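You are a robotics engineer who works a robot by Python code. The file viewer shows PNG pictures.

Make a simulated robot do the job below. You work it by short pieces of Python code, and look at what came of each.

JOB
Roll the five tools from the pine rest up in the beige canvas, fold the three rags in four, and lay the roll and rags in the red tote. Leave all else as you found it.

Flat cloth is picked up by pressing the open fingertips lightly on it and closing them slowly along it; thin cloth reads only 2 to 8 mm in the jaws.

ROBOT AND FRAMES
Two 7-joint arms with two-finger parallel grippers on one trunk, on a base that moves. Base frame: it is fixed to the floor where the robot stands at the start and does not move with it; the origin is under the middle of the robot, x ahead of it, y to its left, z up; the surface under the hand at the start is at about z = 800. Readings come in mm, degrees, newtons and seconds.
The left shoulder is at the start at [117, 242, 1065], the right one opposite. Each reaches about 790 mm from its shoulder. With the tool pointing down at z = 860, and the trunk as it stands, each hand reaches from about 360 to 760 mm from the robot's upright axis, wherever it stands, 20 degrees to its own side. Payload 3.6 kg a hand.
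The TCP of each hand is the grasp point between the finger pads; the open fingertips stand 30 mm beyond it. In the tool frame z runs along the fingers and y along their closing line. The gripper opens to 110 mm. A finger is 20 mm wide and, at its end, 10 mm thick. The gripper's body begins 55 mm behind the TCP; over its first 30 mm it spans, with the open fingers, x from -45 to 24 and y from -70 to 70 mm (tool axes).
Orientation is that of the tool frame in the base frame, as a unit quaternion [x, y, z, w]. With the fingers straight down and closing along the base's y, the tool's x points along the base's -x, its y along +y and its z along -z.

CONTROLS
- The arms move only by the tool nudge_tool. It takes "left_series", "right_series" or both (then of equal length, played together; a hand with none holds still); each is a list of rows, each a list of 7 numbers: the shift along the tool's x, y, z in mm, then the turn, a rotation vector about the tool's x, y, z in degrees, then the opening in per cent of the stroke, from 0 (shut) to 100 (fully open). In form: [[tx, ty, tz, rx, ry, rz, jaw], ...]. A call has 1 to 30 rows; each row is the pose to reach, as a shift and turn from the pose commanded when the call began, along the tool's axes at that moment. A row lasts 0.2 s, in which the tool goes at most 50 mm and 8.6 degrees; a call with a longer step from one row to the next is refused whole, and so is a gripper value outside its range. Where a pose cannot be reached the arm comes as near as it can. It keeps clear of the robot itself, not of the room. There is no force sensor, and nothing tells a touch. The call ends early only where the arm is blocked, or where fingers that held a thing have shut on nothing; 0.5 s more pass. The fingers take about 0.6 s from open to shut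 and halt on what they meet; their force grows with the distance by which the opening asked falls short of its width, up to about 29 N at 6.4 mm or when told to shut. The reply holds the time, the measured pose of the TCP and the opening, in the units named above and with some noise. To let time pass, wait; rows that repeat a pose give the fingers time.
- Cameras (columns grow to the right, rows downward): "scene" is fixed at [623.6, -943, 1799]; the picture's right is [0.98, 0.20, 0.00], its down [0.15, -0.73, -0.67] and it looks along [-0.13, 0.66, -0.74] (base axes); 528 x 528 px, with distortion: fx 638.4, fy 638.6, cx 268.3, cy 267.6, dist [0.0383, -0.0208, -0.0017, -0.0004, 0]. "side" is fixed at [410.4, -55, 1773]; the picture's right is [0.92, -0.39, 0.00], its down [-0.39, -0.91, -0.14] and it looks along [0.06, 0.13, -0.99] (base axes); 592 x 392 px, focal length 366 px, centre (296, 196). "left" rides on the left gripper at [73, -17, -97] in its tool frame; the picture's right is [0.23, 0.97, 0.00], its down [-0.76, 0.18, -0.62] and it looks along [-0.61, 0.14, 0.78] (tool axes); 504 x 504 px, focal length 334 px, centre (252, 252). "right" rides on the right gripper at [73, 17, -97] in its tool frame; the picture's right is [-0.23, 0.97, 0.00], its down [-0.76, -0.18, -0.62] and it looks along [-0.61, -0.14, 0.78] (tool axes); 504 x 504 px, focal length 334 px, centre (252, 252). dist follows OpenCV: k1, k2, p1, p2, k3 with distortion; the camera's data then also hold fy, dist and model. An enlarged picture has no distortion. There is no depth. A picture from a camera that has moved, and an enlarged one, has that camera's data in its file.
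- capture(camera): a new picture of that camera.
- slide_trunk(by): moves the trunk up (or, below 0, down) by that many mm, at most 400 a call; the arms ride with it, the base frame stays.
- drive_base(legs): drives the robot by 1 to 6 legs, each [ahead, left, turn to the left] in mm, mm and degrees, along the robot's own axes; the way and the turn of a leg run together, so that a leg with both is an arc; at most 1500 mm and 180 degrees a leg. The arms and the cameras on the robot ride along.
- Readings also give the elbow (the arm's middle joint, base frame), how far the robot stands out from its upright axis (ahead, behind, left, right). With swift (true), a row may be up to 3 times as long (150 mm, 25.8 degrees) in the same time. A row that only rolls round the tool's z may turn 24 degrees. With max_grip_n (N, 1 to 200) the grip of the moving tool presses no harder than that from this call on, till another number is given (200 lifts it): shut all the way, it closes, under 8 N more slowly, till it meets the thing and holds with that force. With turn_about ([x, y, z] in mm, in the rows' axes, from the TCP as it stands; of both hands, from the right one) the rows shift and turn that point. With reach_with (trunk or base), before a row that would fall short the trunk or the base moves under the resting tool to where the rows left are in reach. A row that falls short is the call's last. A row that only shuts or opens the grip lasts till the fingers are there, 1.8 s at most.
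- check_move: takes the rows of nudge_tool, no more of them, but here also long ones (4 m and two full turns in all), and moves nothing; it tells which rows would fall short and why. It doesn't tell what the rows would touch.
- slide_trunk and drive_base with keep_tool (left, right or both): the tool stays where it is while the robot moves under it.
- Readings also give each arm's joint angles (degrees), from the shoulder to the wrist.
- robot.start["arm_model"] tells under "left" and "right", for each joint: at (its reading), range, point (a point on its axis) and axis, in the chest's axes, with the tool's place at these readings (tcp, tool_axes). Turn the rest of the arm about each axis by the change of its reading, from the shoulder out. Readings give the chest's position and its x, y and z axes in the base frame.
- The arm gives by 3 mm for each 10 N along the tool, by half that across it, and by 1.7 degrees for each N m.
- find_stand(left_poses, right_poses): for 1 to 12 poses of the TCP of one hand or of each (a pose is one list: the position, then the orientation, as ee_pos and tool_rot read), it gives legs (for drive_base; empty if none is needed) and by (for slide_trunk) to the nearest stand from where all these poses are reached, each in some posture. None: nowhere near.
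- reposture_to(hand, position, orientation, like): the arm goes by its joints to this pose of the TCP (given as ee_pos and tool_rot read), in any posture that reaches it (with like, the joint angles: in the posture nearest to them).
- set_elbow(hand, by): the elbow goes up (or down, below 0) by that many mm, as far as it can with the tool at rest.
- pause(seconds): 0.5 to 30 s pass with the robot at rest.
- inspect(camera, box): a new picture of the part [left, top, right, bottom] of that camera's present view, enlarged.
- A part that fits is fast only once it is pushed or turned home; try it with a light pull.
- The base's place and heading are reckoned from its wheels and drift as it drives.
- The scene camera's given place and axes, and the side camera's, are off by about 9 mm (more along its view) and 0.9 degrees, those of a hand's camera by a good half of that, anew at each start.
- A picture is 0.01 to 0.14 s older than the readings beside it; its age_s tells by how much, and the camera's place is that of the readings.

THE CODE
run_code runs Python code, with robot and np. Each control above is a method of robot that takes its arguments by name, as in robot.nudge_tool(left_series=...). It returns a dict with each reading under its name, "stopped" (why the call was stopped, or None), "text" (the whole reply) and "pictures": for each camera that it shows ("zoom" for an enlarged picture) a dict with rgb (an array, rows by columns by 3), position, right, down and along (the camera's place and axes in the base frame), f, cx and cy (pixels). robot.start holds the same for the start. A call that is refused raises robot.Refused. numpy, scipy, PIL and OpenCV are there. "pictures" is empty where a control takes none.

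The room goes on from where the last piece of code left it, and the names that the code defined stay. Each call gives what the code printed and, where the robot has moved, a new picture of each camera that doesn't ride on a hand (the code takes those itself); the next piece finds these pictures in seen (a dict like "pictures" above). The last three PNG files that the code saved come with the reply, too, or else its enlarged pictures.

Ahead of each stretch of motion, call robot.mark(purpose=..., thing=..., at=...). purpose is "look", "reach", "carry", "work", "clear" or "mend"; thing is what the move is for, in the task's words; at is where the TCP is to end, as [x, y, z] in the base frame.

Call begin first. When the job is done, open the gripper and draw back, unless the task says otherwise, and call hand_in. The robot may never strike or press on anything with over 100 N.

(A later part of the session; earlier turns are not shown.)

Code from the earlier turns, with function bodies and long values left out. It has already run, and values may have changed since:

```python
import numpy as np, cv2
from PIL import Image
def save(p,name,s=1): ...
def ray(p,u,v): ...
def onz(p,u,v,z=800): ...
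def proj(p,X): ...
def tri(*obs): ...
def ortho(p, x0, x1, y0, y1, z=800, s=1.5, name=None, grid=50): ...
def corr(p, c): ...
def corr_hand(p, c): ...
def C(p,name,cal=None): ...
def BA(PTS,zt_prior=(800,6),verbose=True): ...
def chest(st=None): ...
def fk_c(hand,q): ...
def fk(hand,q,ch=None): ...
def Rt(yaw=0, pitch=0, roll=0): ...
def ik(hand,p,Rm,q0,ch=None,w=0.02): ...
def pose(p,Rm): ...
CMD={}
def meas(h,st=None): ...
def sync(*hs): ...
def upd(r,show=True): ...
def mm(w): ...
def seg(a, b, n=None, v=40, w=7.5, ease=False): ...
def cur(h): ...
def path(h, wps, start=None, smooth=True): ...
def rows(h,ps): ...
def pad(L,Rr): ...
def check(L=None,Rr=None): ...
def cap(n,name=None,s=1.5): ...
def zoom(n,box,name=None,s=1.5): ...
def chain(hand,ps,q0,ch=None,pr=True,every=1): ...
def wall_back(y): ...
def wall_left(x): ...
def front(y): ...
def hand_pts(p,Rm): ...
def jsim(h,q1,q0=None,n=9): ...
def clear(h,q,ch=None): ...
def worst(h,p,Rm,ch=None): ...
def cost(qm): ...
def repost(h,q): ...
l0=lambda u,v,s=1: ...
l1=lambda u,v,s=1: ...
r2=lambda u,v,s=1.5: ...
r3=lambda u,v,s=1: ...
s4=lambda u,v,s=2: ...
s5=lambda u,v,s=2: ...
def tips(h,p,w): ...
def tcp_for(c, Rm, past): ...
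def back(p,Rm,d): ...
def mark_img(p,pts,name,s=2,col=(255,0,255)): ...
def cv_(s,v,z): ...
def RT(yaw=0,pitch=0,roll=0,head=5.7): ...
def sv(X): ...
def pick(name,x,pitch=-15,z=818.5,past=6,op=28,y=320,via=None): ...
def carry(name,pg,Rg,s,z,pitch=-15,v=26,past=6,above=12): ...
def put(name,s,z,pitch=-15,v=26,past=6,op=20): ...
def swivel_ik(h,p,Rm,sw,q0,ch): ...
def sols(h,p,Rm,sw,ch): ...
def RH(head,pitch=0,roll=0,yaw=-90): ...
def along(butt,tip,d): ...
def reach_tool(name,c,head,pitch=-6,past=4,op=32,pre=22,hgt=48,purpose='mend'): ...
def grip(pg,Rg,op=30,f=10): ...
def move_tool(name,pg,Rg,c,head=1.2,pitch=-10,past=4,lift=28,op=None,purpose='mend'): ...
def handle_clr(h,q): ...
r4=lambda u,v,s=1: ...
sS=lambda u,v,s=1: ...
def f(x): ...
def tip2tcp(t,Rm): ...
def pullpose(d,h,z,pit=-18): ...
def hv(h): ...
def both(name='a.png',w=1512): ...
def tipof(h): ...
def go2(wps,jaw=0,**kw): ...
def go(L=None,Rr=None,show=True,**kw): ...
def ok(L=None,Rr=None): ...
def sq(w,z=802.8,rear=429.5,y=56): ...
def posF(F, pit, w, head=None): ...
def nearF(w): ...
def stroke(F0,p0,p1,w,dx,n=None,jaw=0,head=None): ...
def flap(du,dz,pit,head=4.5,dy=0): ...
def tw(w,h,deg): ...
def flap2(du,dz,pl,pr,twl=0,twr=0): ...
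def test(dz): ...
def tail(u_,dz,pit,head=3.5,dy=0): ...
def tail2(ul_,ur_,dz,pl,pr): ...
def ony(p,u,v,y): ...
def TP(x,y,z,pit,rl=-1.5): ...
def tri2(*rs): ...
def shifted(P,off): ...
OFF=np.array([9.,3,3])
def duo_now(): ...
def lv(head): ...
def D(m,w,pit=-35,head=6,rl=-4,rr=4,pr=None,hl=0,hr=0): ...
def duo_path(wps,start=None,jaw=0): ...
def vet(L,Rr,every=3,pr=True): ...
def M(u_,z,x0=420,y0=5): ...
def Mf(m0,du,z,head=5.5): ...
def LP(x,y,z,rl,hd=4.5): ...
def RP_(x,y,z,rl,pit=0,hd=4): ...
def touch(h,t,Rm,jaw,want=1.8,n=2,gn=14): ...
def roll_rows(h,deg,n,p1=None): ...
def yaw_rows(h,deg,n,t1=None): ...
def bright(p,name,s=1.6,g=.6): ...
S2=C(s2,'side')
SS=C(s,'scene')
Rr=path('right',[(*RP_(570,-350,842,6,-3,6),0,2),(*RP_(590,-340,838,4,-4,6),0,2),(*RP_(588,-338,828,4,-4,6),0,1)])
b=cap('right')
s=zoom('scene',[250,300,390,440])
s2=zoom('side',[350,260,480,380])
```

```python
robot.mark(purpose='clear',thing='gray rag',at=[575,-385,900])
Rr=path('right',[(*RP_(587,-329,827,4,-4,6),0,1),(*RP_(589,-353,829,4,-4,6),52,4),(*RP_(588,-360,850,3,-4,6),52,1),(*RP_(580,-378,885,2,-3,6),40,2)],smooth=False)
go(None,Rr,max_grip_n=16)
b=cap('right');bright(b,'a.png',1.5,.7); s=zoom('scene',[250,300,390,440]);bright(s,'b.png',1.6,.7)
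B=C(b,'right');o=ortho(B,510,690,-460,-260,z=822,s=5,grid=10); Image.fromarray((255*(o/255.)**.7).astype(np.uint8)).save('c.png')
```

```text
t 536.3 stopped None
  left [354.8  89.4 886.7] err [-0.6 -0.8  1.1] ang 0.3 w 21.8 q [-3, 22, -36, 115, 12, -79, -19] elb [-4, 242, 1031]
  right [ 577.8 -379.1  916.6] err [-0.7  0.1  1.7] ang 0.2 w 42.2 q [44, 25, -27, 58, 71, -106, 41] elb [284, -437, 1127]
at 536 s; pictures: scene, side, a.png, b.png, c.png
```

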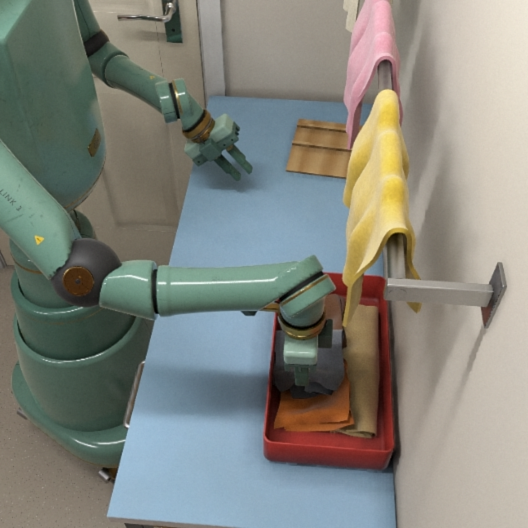

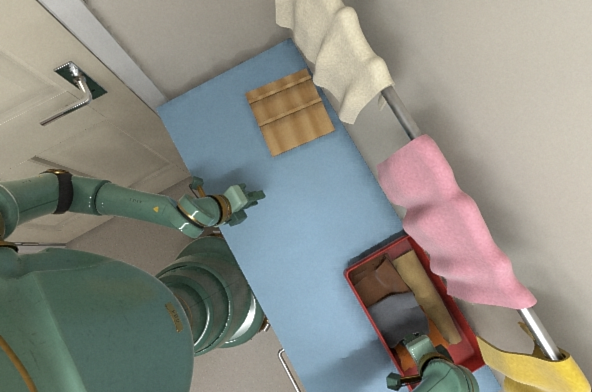

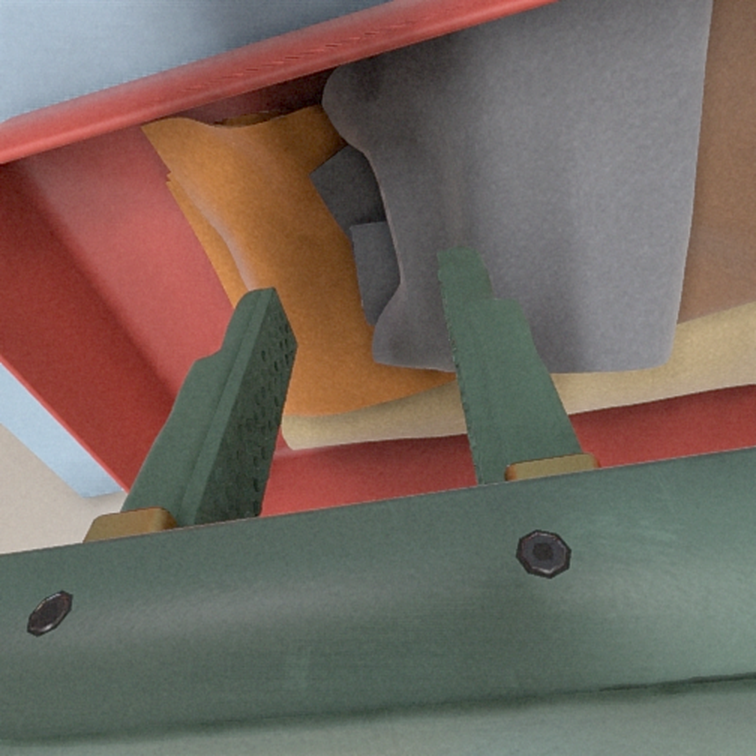

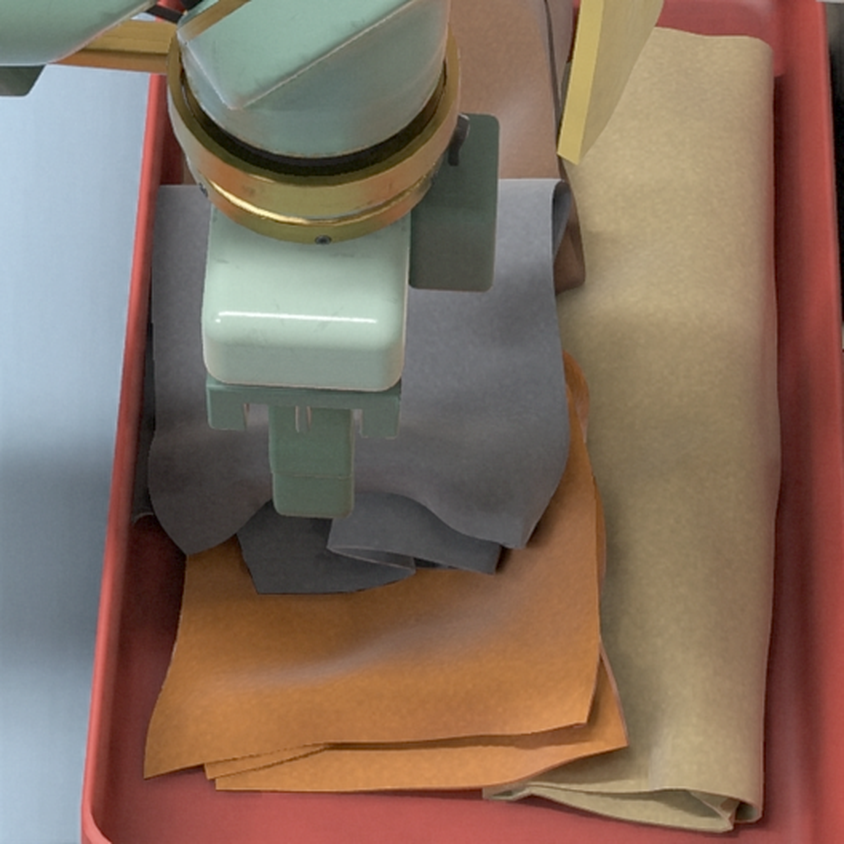

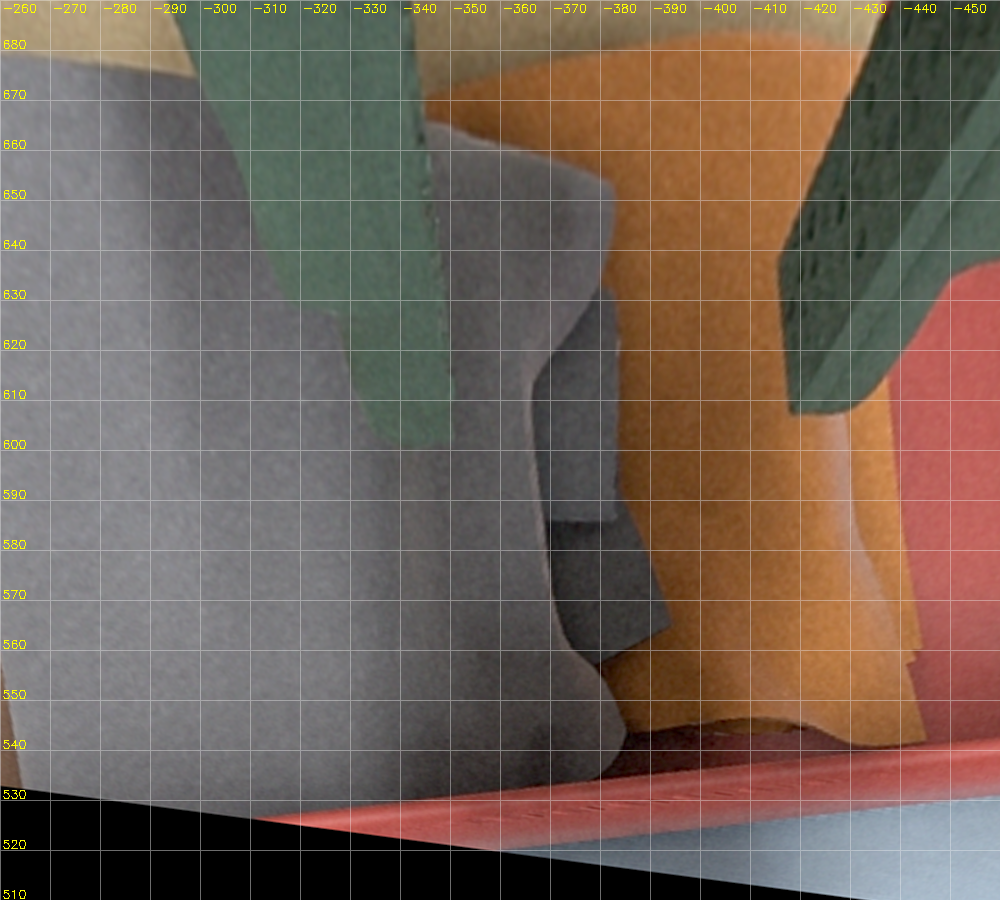

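```python
s=zoom('scene',[268,350,358,410]);bright(s,'a.png',2,.55)
z=zoom('right',[170,20,330,260]);bright(z,'b.png',1.8,.6)
s2=zoom('side',[365,280,445,360]);bright(s2,'c.png',1.8,.6)
```

```text
at 536 s; pictures: a.png, b.png, c.png
```

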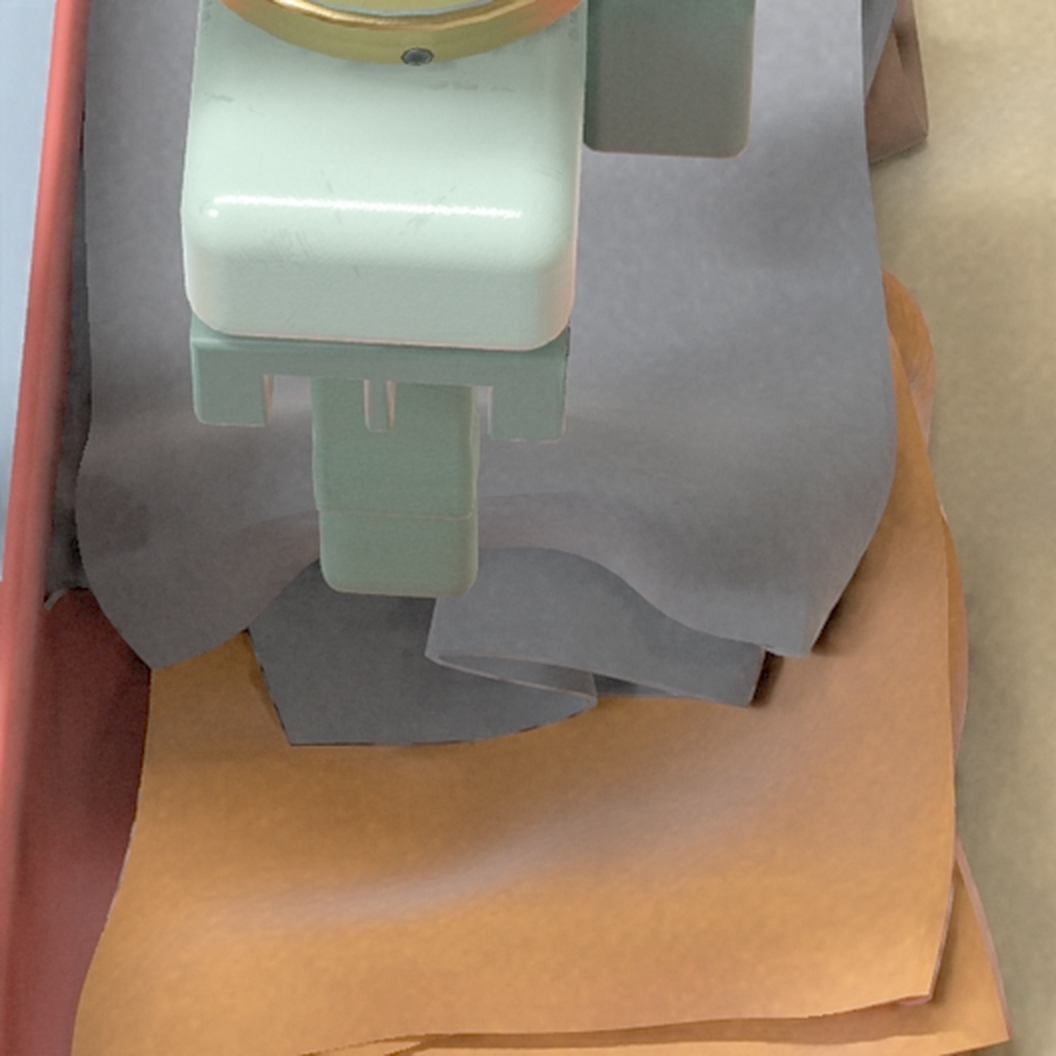

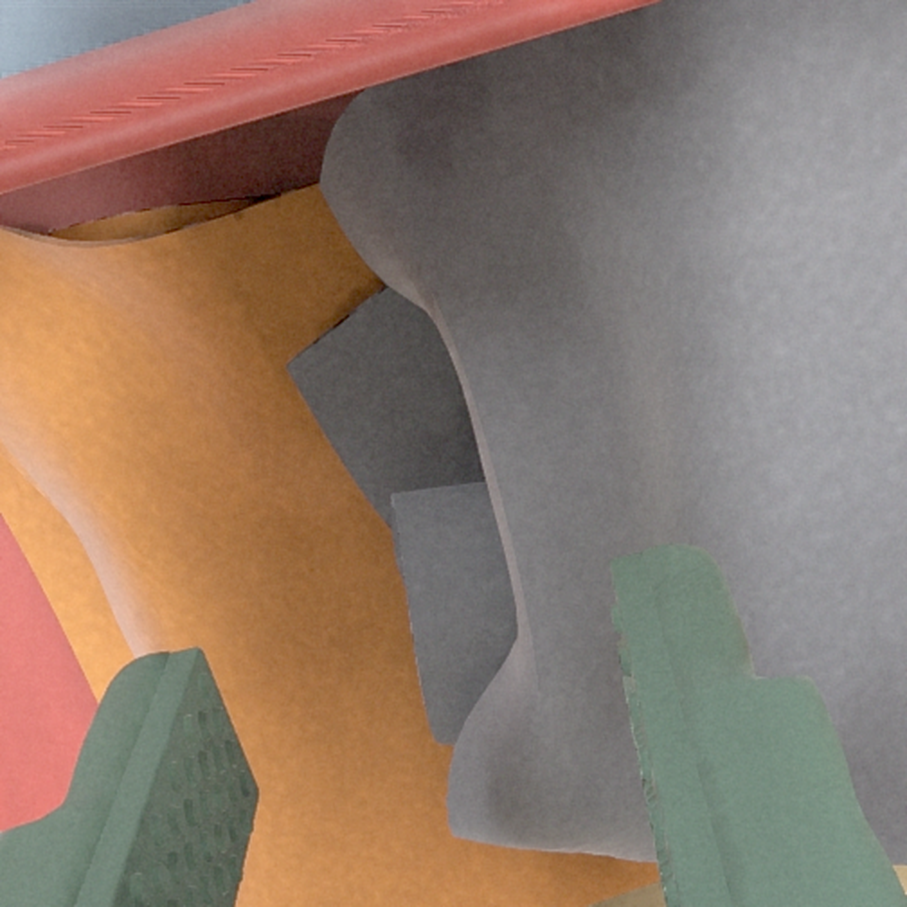

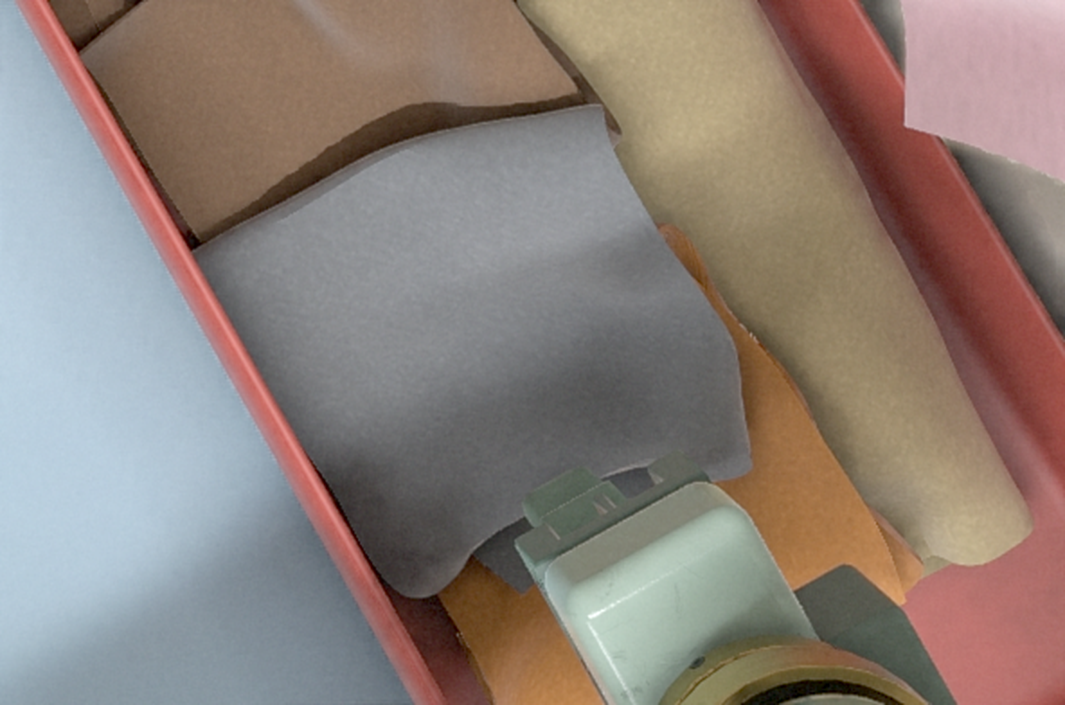

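```python
robot.mark(purpose='mend',thing='gray rag',at=[540,-395,842])
RD=RH(8,0,-8,0); tD=np.array([573,-385,811.])
Rr=path('right',[(tip2tcp(tD+[0,-2,32],RD),RD,0,3),(tip2tcp(tD+[0,0,8],RD),RD,0,2),(tip2tcp(tD,RD),RD,0,2)],smooth=False)
vet(None,Rr,every=6)
go(None,Rr,max_grip_n=14)
ez=meas('right')[0][2]-CMD['right'][0][2]; print('ez',ez)
b=cap('right');bright(b,'a.png',1.5,.6); s=zoom('scene',[262,345,362,415]);bright(s,'b.png',1.6,.6)
```

```text
[577, -380, 901] e0.0 [45, 23, -30, 54, 67, -104, 40] elb [287, -429, 1127] wr [569, -377, 1091]
[572, -381, 841] e0.0 [48, 17, -37, 37, 56, -89, 33] elb [300, -394, 1130] wr [569, -355, 1029]
right max|q6| 104 max q4 54
check: every row is in reach
t 538.2 stopped None
  left [354.6  89.3 886.8] err [-0.8 -0.9  1.2] ang 0.4 w 21.8 q [-3, 22, -36, 115, 12, -79, -19] elb [-4, 242, 1031]
  right [ 571.9 -381.1  842.7] err [-0.5 -0.2  2. ] ang 0.2 w 0.0 q [47, 18, -36, 39, 56, -90, 33] elb [298, -397, 1128]
ez 1.9919579377528862
at 538 s; pictures: scene, side, a.png, b.png
```

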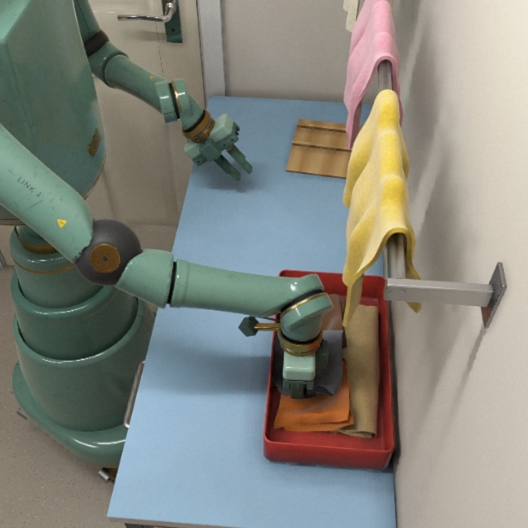

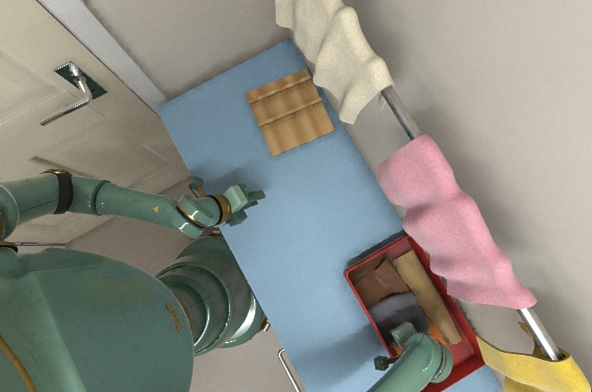

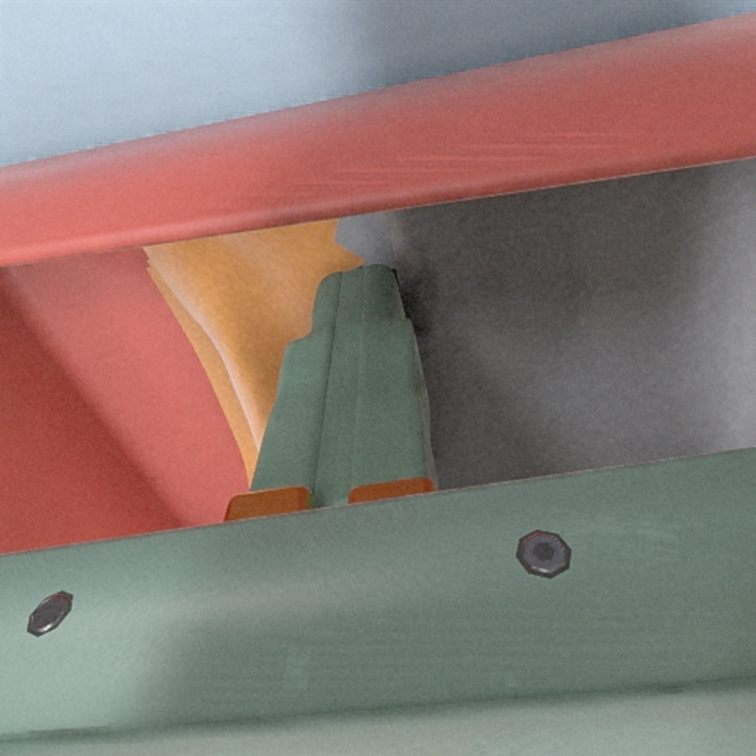

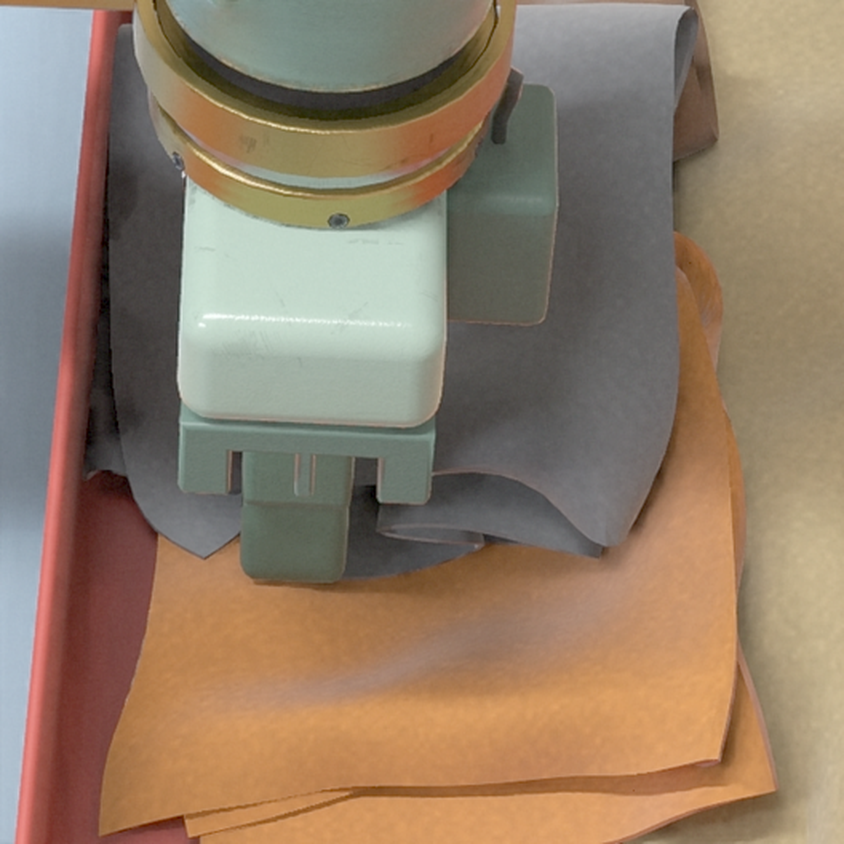

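```python
Rr=path('right',[(tip2tcp([564,-394,810.3],RD),RD,0,3),(tip2tcp([547,-399,810.2],RD),RD,0,4)],smooth=False)
go(None,Rr,max_grip_n=14)
b=cap('right');bright(b,'a.png',1.5,.6); s=zoom('scene',[262,345,362,425]);bright(s,'b.png',1.6,.6)
```

```text
t 540.0 stopped None
  left [354.7  89.3 886.8] err [-0.7 -0.9  1.2] ang 0.3 w 21.8 q [-3, 22, -36, 115, 12, -79, -19] elb [-4, 242, 1031]
  right [ 546.3 -395.4  841.8] err [-0.1 -0.5  1.9] ang 0.3 w 0.0 q [40, 23, -34, 52, 58, -96, 38] elb [269, -428, 1108]
at 540 s; pictures: scene, side, a.png, b.png
```

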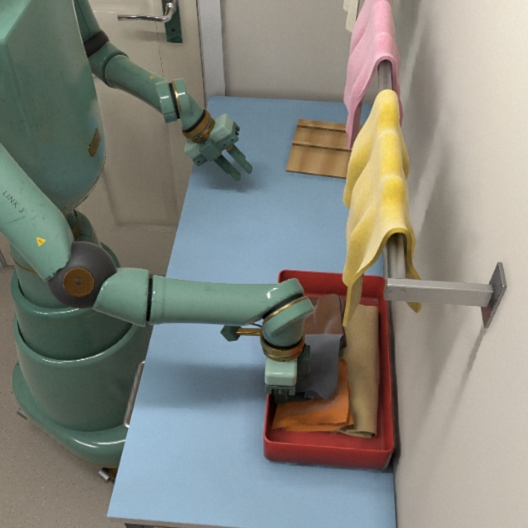

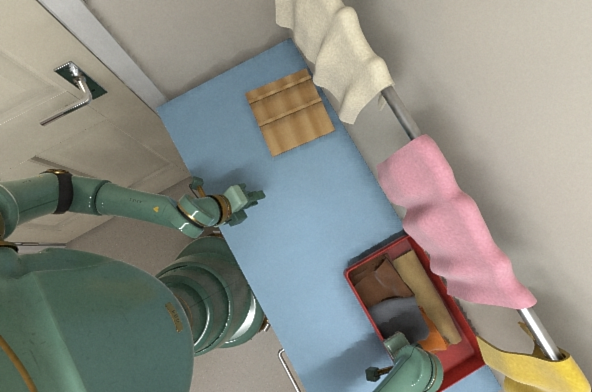

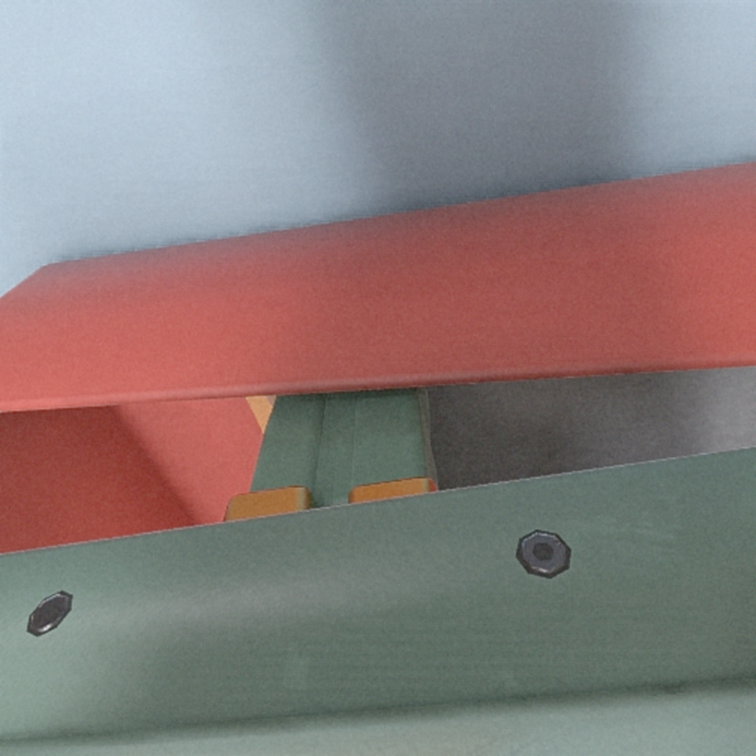

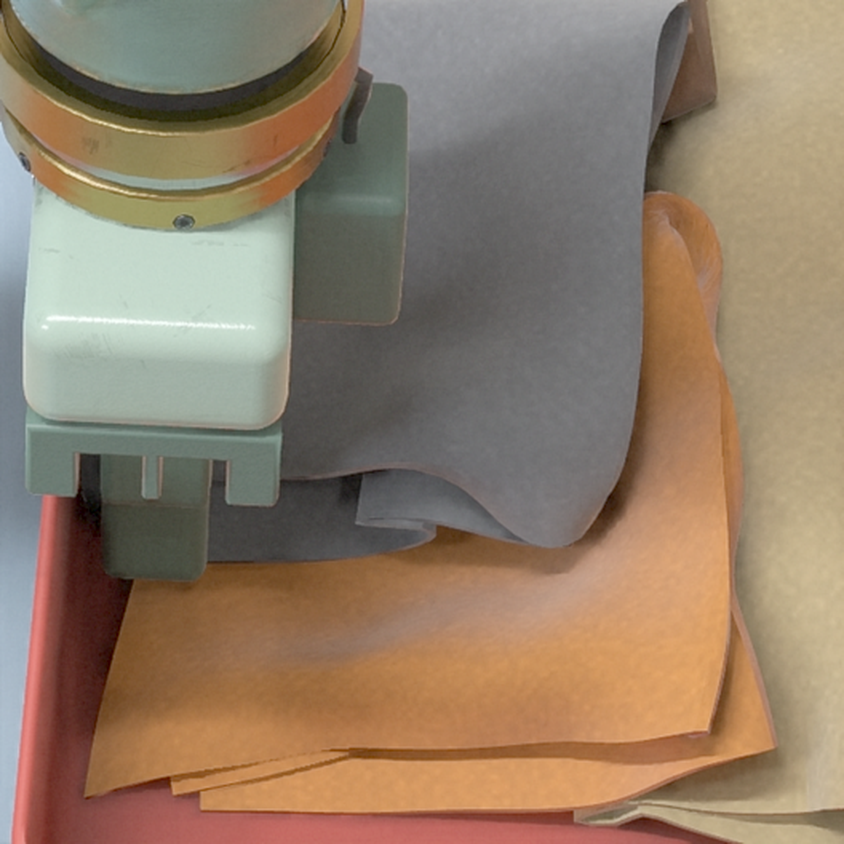

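```python
robot.mark(purpose='clear',thing='gray rag',at=[490,-420,945])
Rr=path('right',[(tip2tcp([550,-401,835],RD),RD,0,2),(*RP_(548,-408,895,-3,-4,7),14,2),(*RP_(485,-430,925,0,-14,6),30,3)])
ok(None,Rr)
go(None,Rr,max_grip_n=14)
b=cap('right');bright(b,'a.png',1.5,.65); s=zoom('scene',[255,310,385,440]);bright(s,'b.png',1.9,.6)
s2=zoom('side',[335,230,485,392]); o=ortho(C(s2,'side'),480,740,-520,-140,z=830,s=2.8,grid=20); Image.fromarray((255*(o/255.)**.65).astype(np.uint8)).save('c.png')
```

```text
check: every row is in reach
t 542.1 stopped None
  left [354.7  89.3 886.8] err [-0.7 -0.9  1.2] ang 0.3 w 21.8 q [-3, 22, -36, 115, 12, -79, -19] elb [-4, 242, 1031]
  right [ 477.5 -430.6  956.9] err [-0.3  0.2  2.8] ang 0.2 w 30.1 q [17, 45, -18, 102, 75, -104, 53] elb [165, -547, 1114]
at 542 s; pictures: scene, side, a.png, b.png, c.png
```

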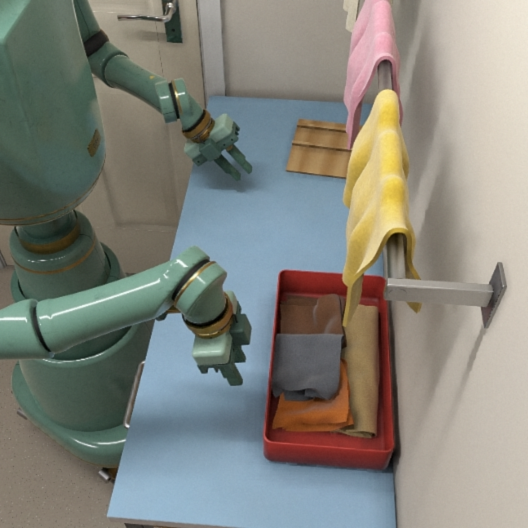

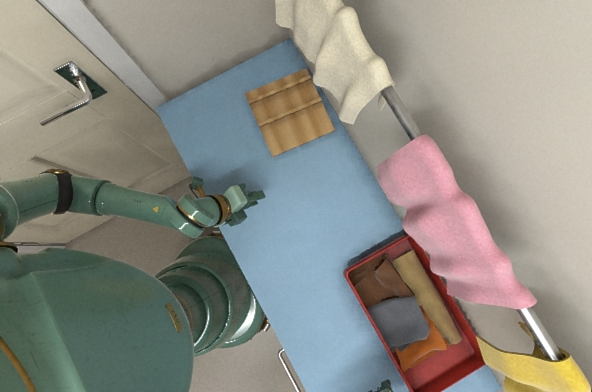

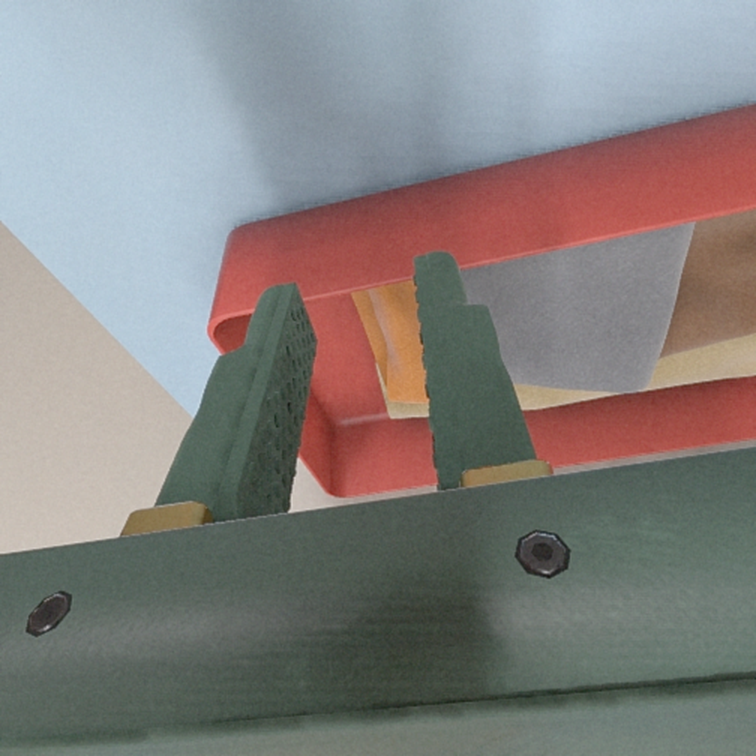

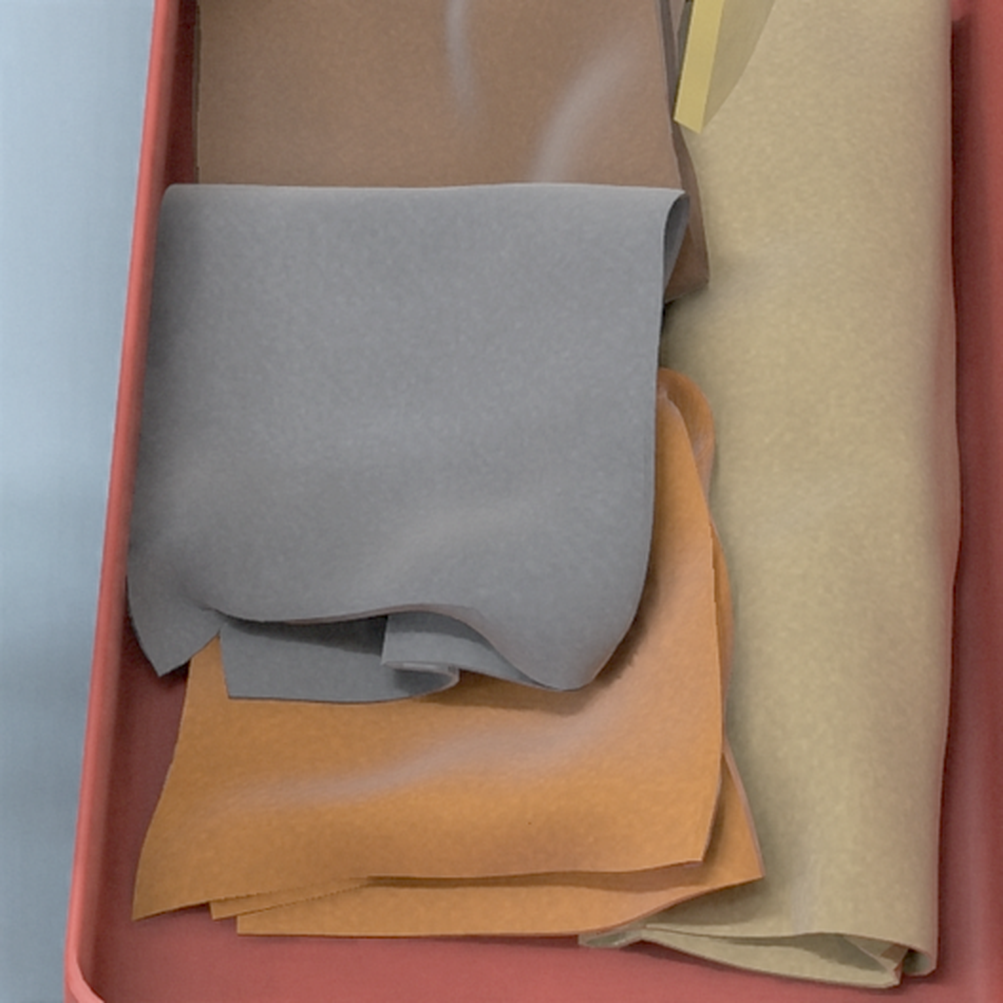

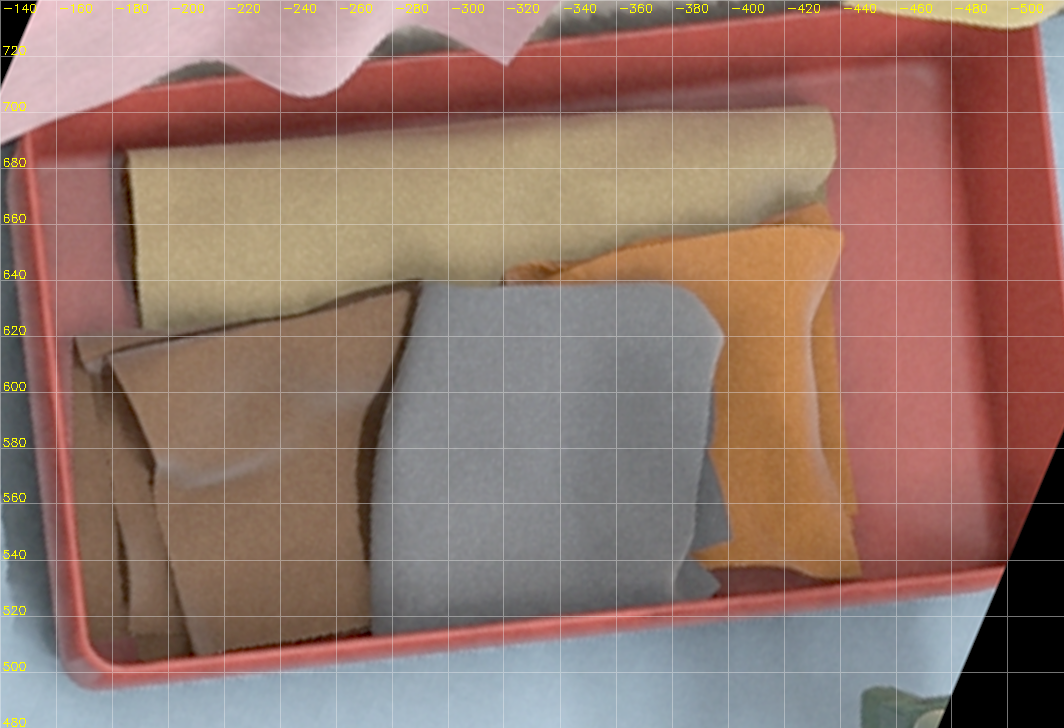

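```python
s2=zoom('side',[360,280,450,360]);bright(s2,'a.png',2,.6)
z=zoom('right',[270,120,480,290]);bright(z,'b.png',1.8,.6)
sz=zoom('scene',[265,325,355,410]);bright(sz,'c.png',2,.5)
```

```text
at 542 s; pictures: a.png, b.png, c.png
```

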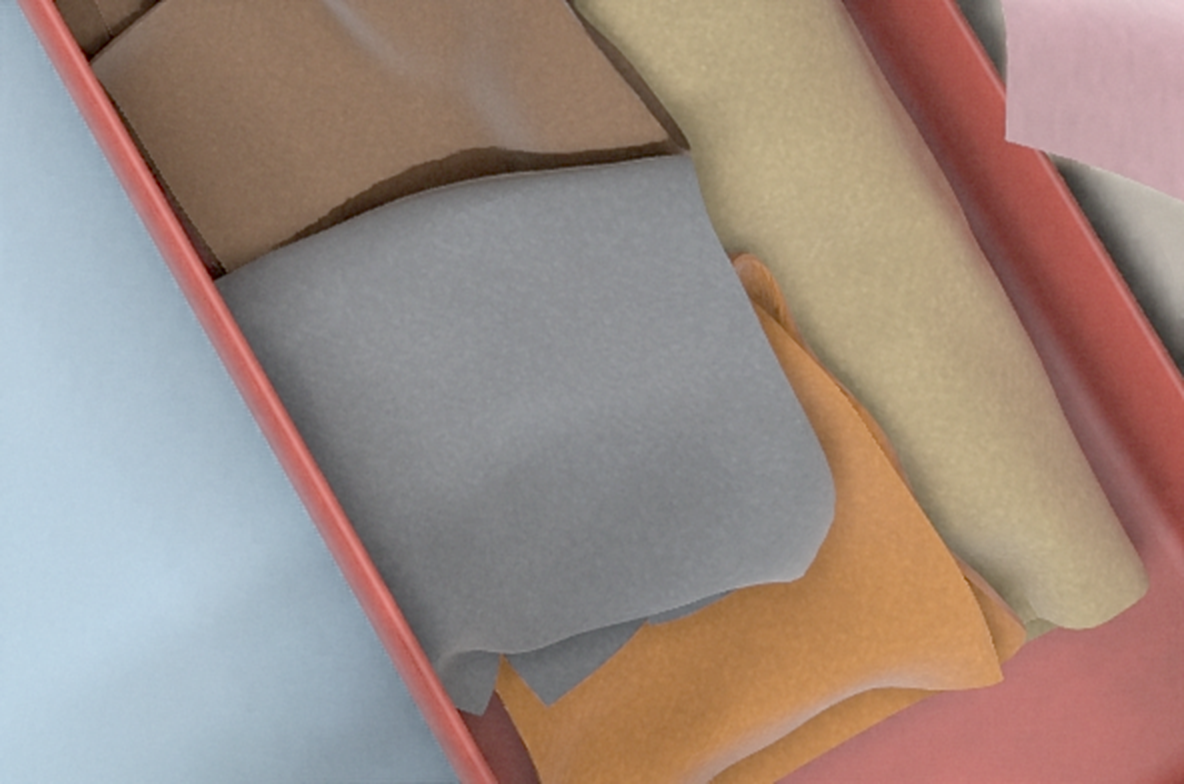

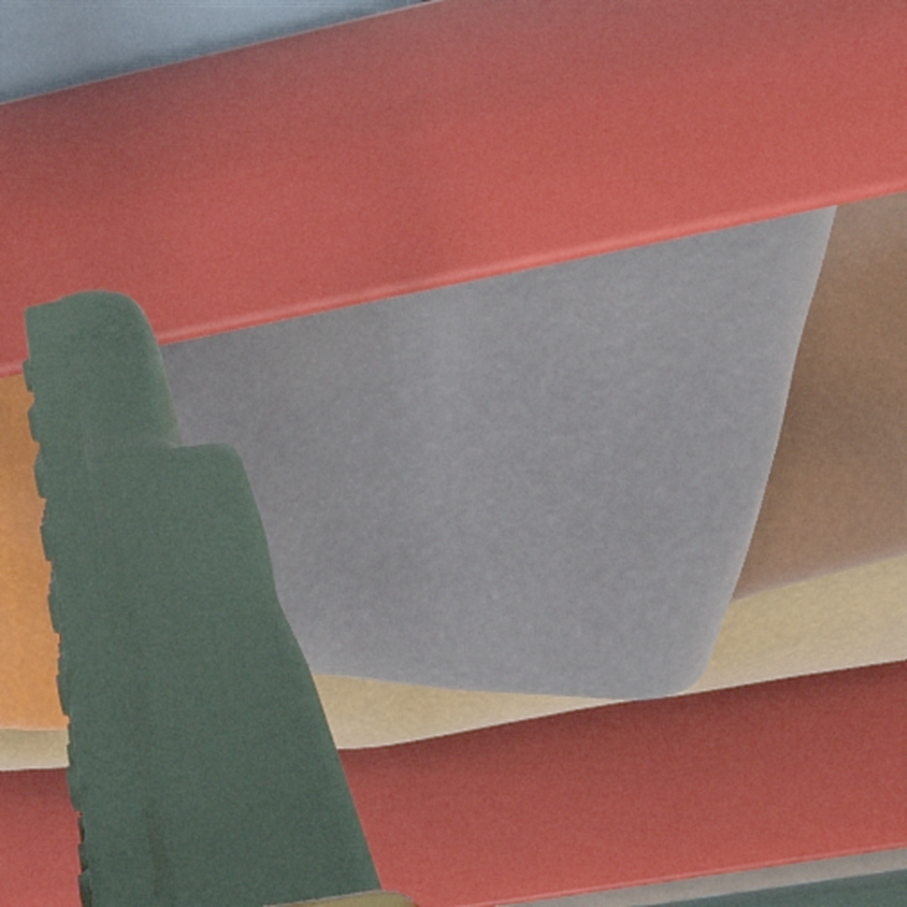

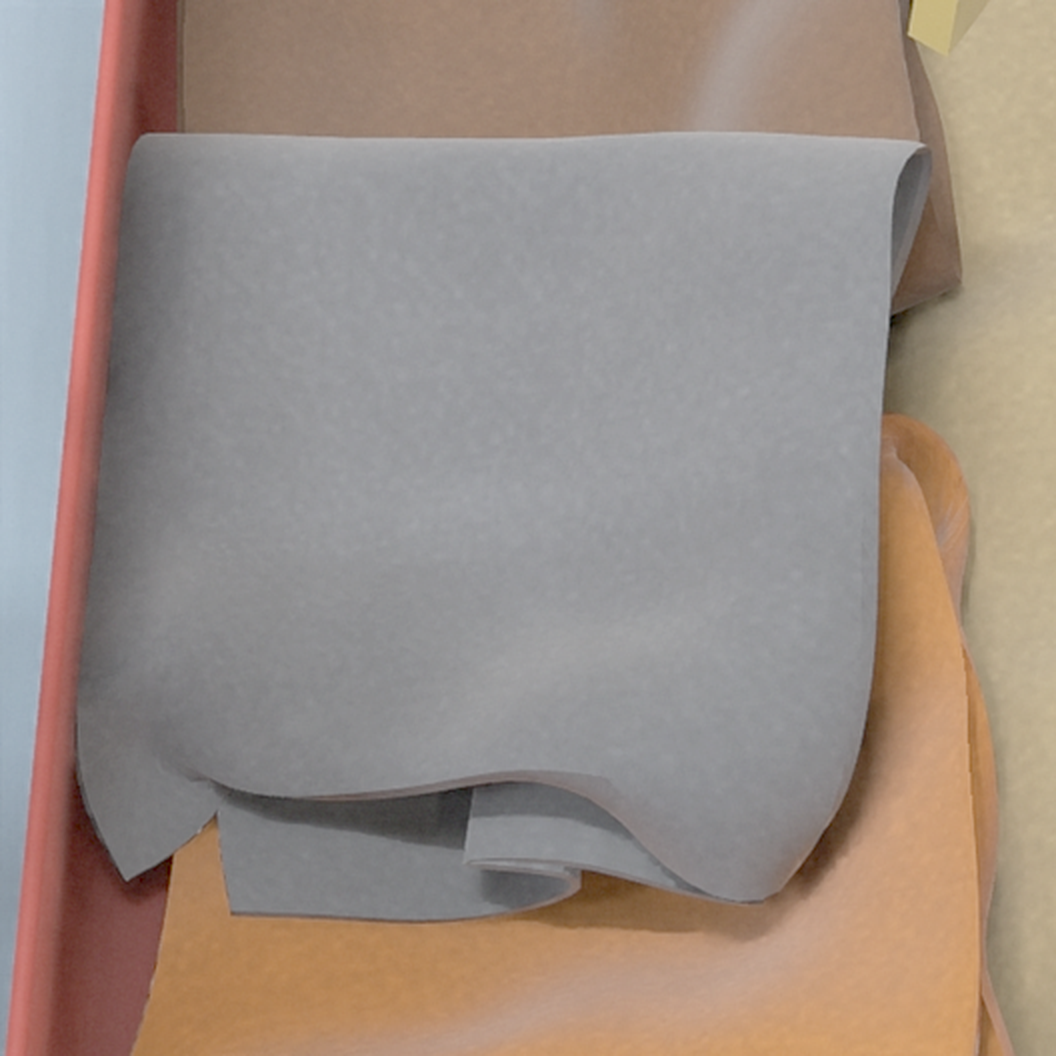

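```python
S2=C(s2,'side');SZ=C(sz,'scene');Z=shifted(C(z,'right'),-OFF)
print('spine far',tri2((S2,691/2,155/2),(SZ,925/2,147/2)),tri2((S2,691/2,155/2),(Z,700/1.8,685/1.8)))
print('spine near',tri2((S2,215/2,281/2),(SZ,140/2,137/2)))
print('top corner',tri2((S2,483/2,715/2),(SZ,127/2,880/2)))
print('2nd corner',tri2((S2,546/2,706/2),(SZ,231/2,913/2)))
print('far end corner',tri2((S2,803/2,577/2),(SZ,760/2,903/2)))
print('pleat',tri2((S2,648/2,622/2),(SZ,466/2,862/2)))
print('edge mid',tri2((S2,600/2,626/2),(SZ,400/2,792/2)))
print('orange far spine',tri2((S2,745/2,256/2),(SZ,895/2,418/2)))
```

```text
spine far (array([ 631.6, -286.2,  858.9]), [1.5, 1.5]) (array([ 632.5, -285.4,  861.8]), [0.2, 0.2])
spine near (array([ 511.8, -277.4,  816. ]), [2.9, 2.9])
top corner (array([ 532.1, -404.6,  811.6]), [1.9, 1.9])
2nd corner (array([ 548. , -408.2,  813.6]), [1.7, 1.7])
far end corner (array([ 621.9, -400. ,  827.2]), [0.1, 0.1])
pleat (array([ 580.4, -397.2,  820.3]), [1.4, 1.4])
edge mid (array([ 568.5, -391.1,  826. ]), [0.4, 0.4])
orange far spine (array([ 635.7, -320.1,  837.9]), [4.3, 4.3])
at 542 s; pictures: none, as the robot has not moved
```

```python
s2=zoom('side',[340,245,410,315]);bright(s2,'a.png',2,.5)
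sz=zoom('scene',[270,280,355,345]);bright(sz,'b.png',2,.45)
so=zoom('scene',[262,385,392,450]);bright(so,'c.png',2,.7)
```

```text
at 542 s; pictures: a.png, b.png, c.png
```

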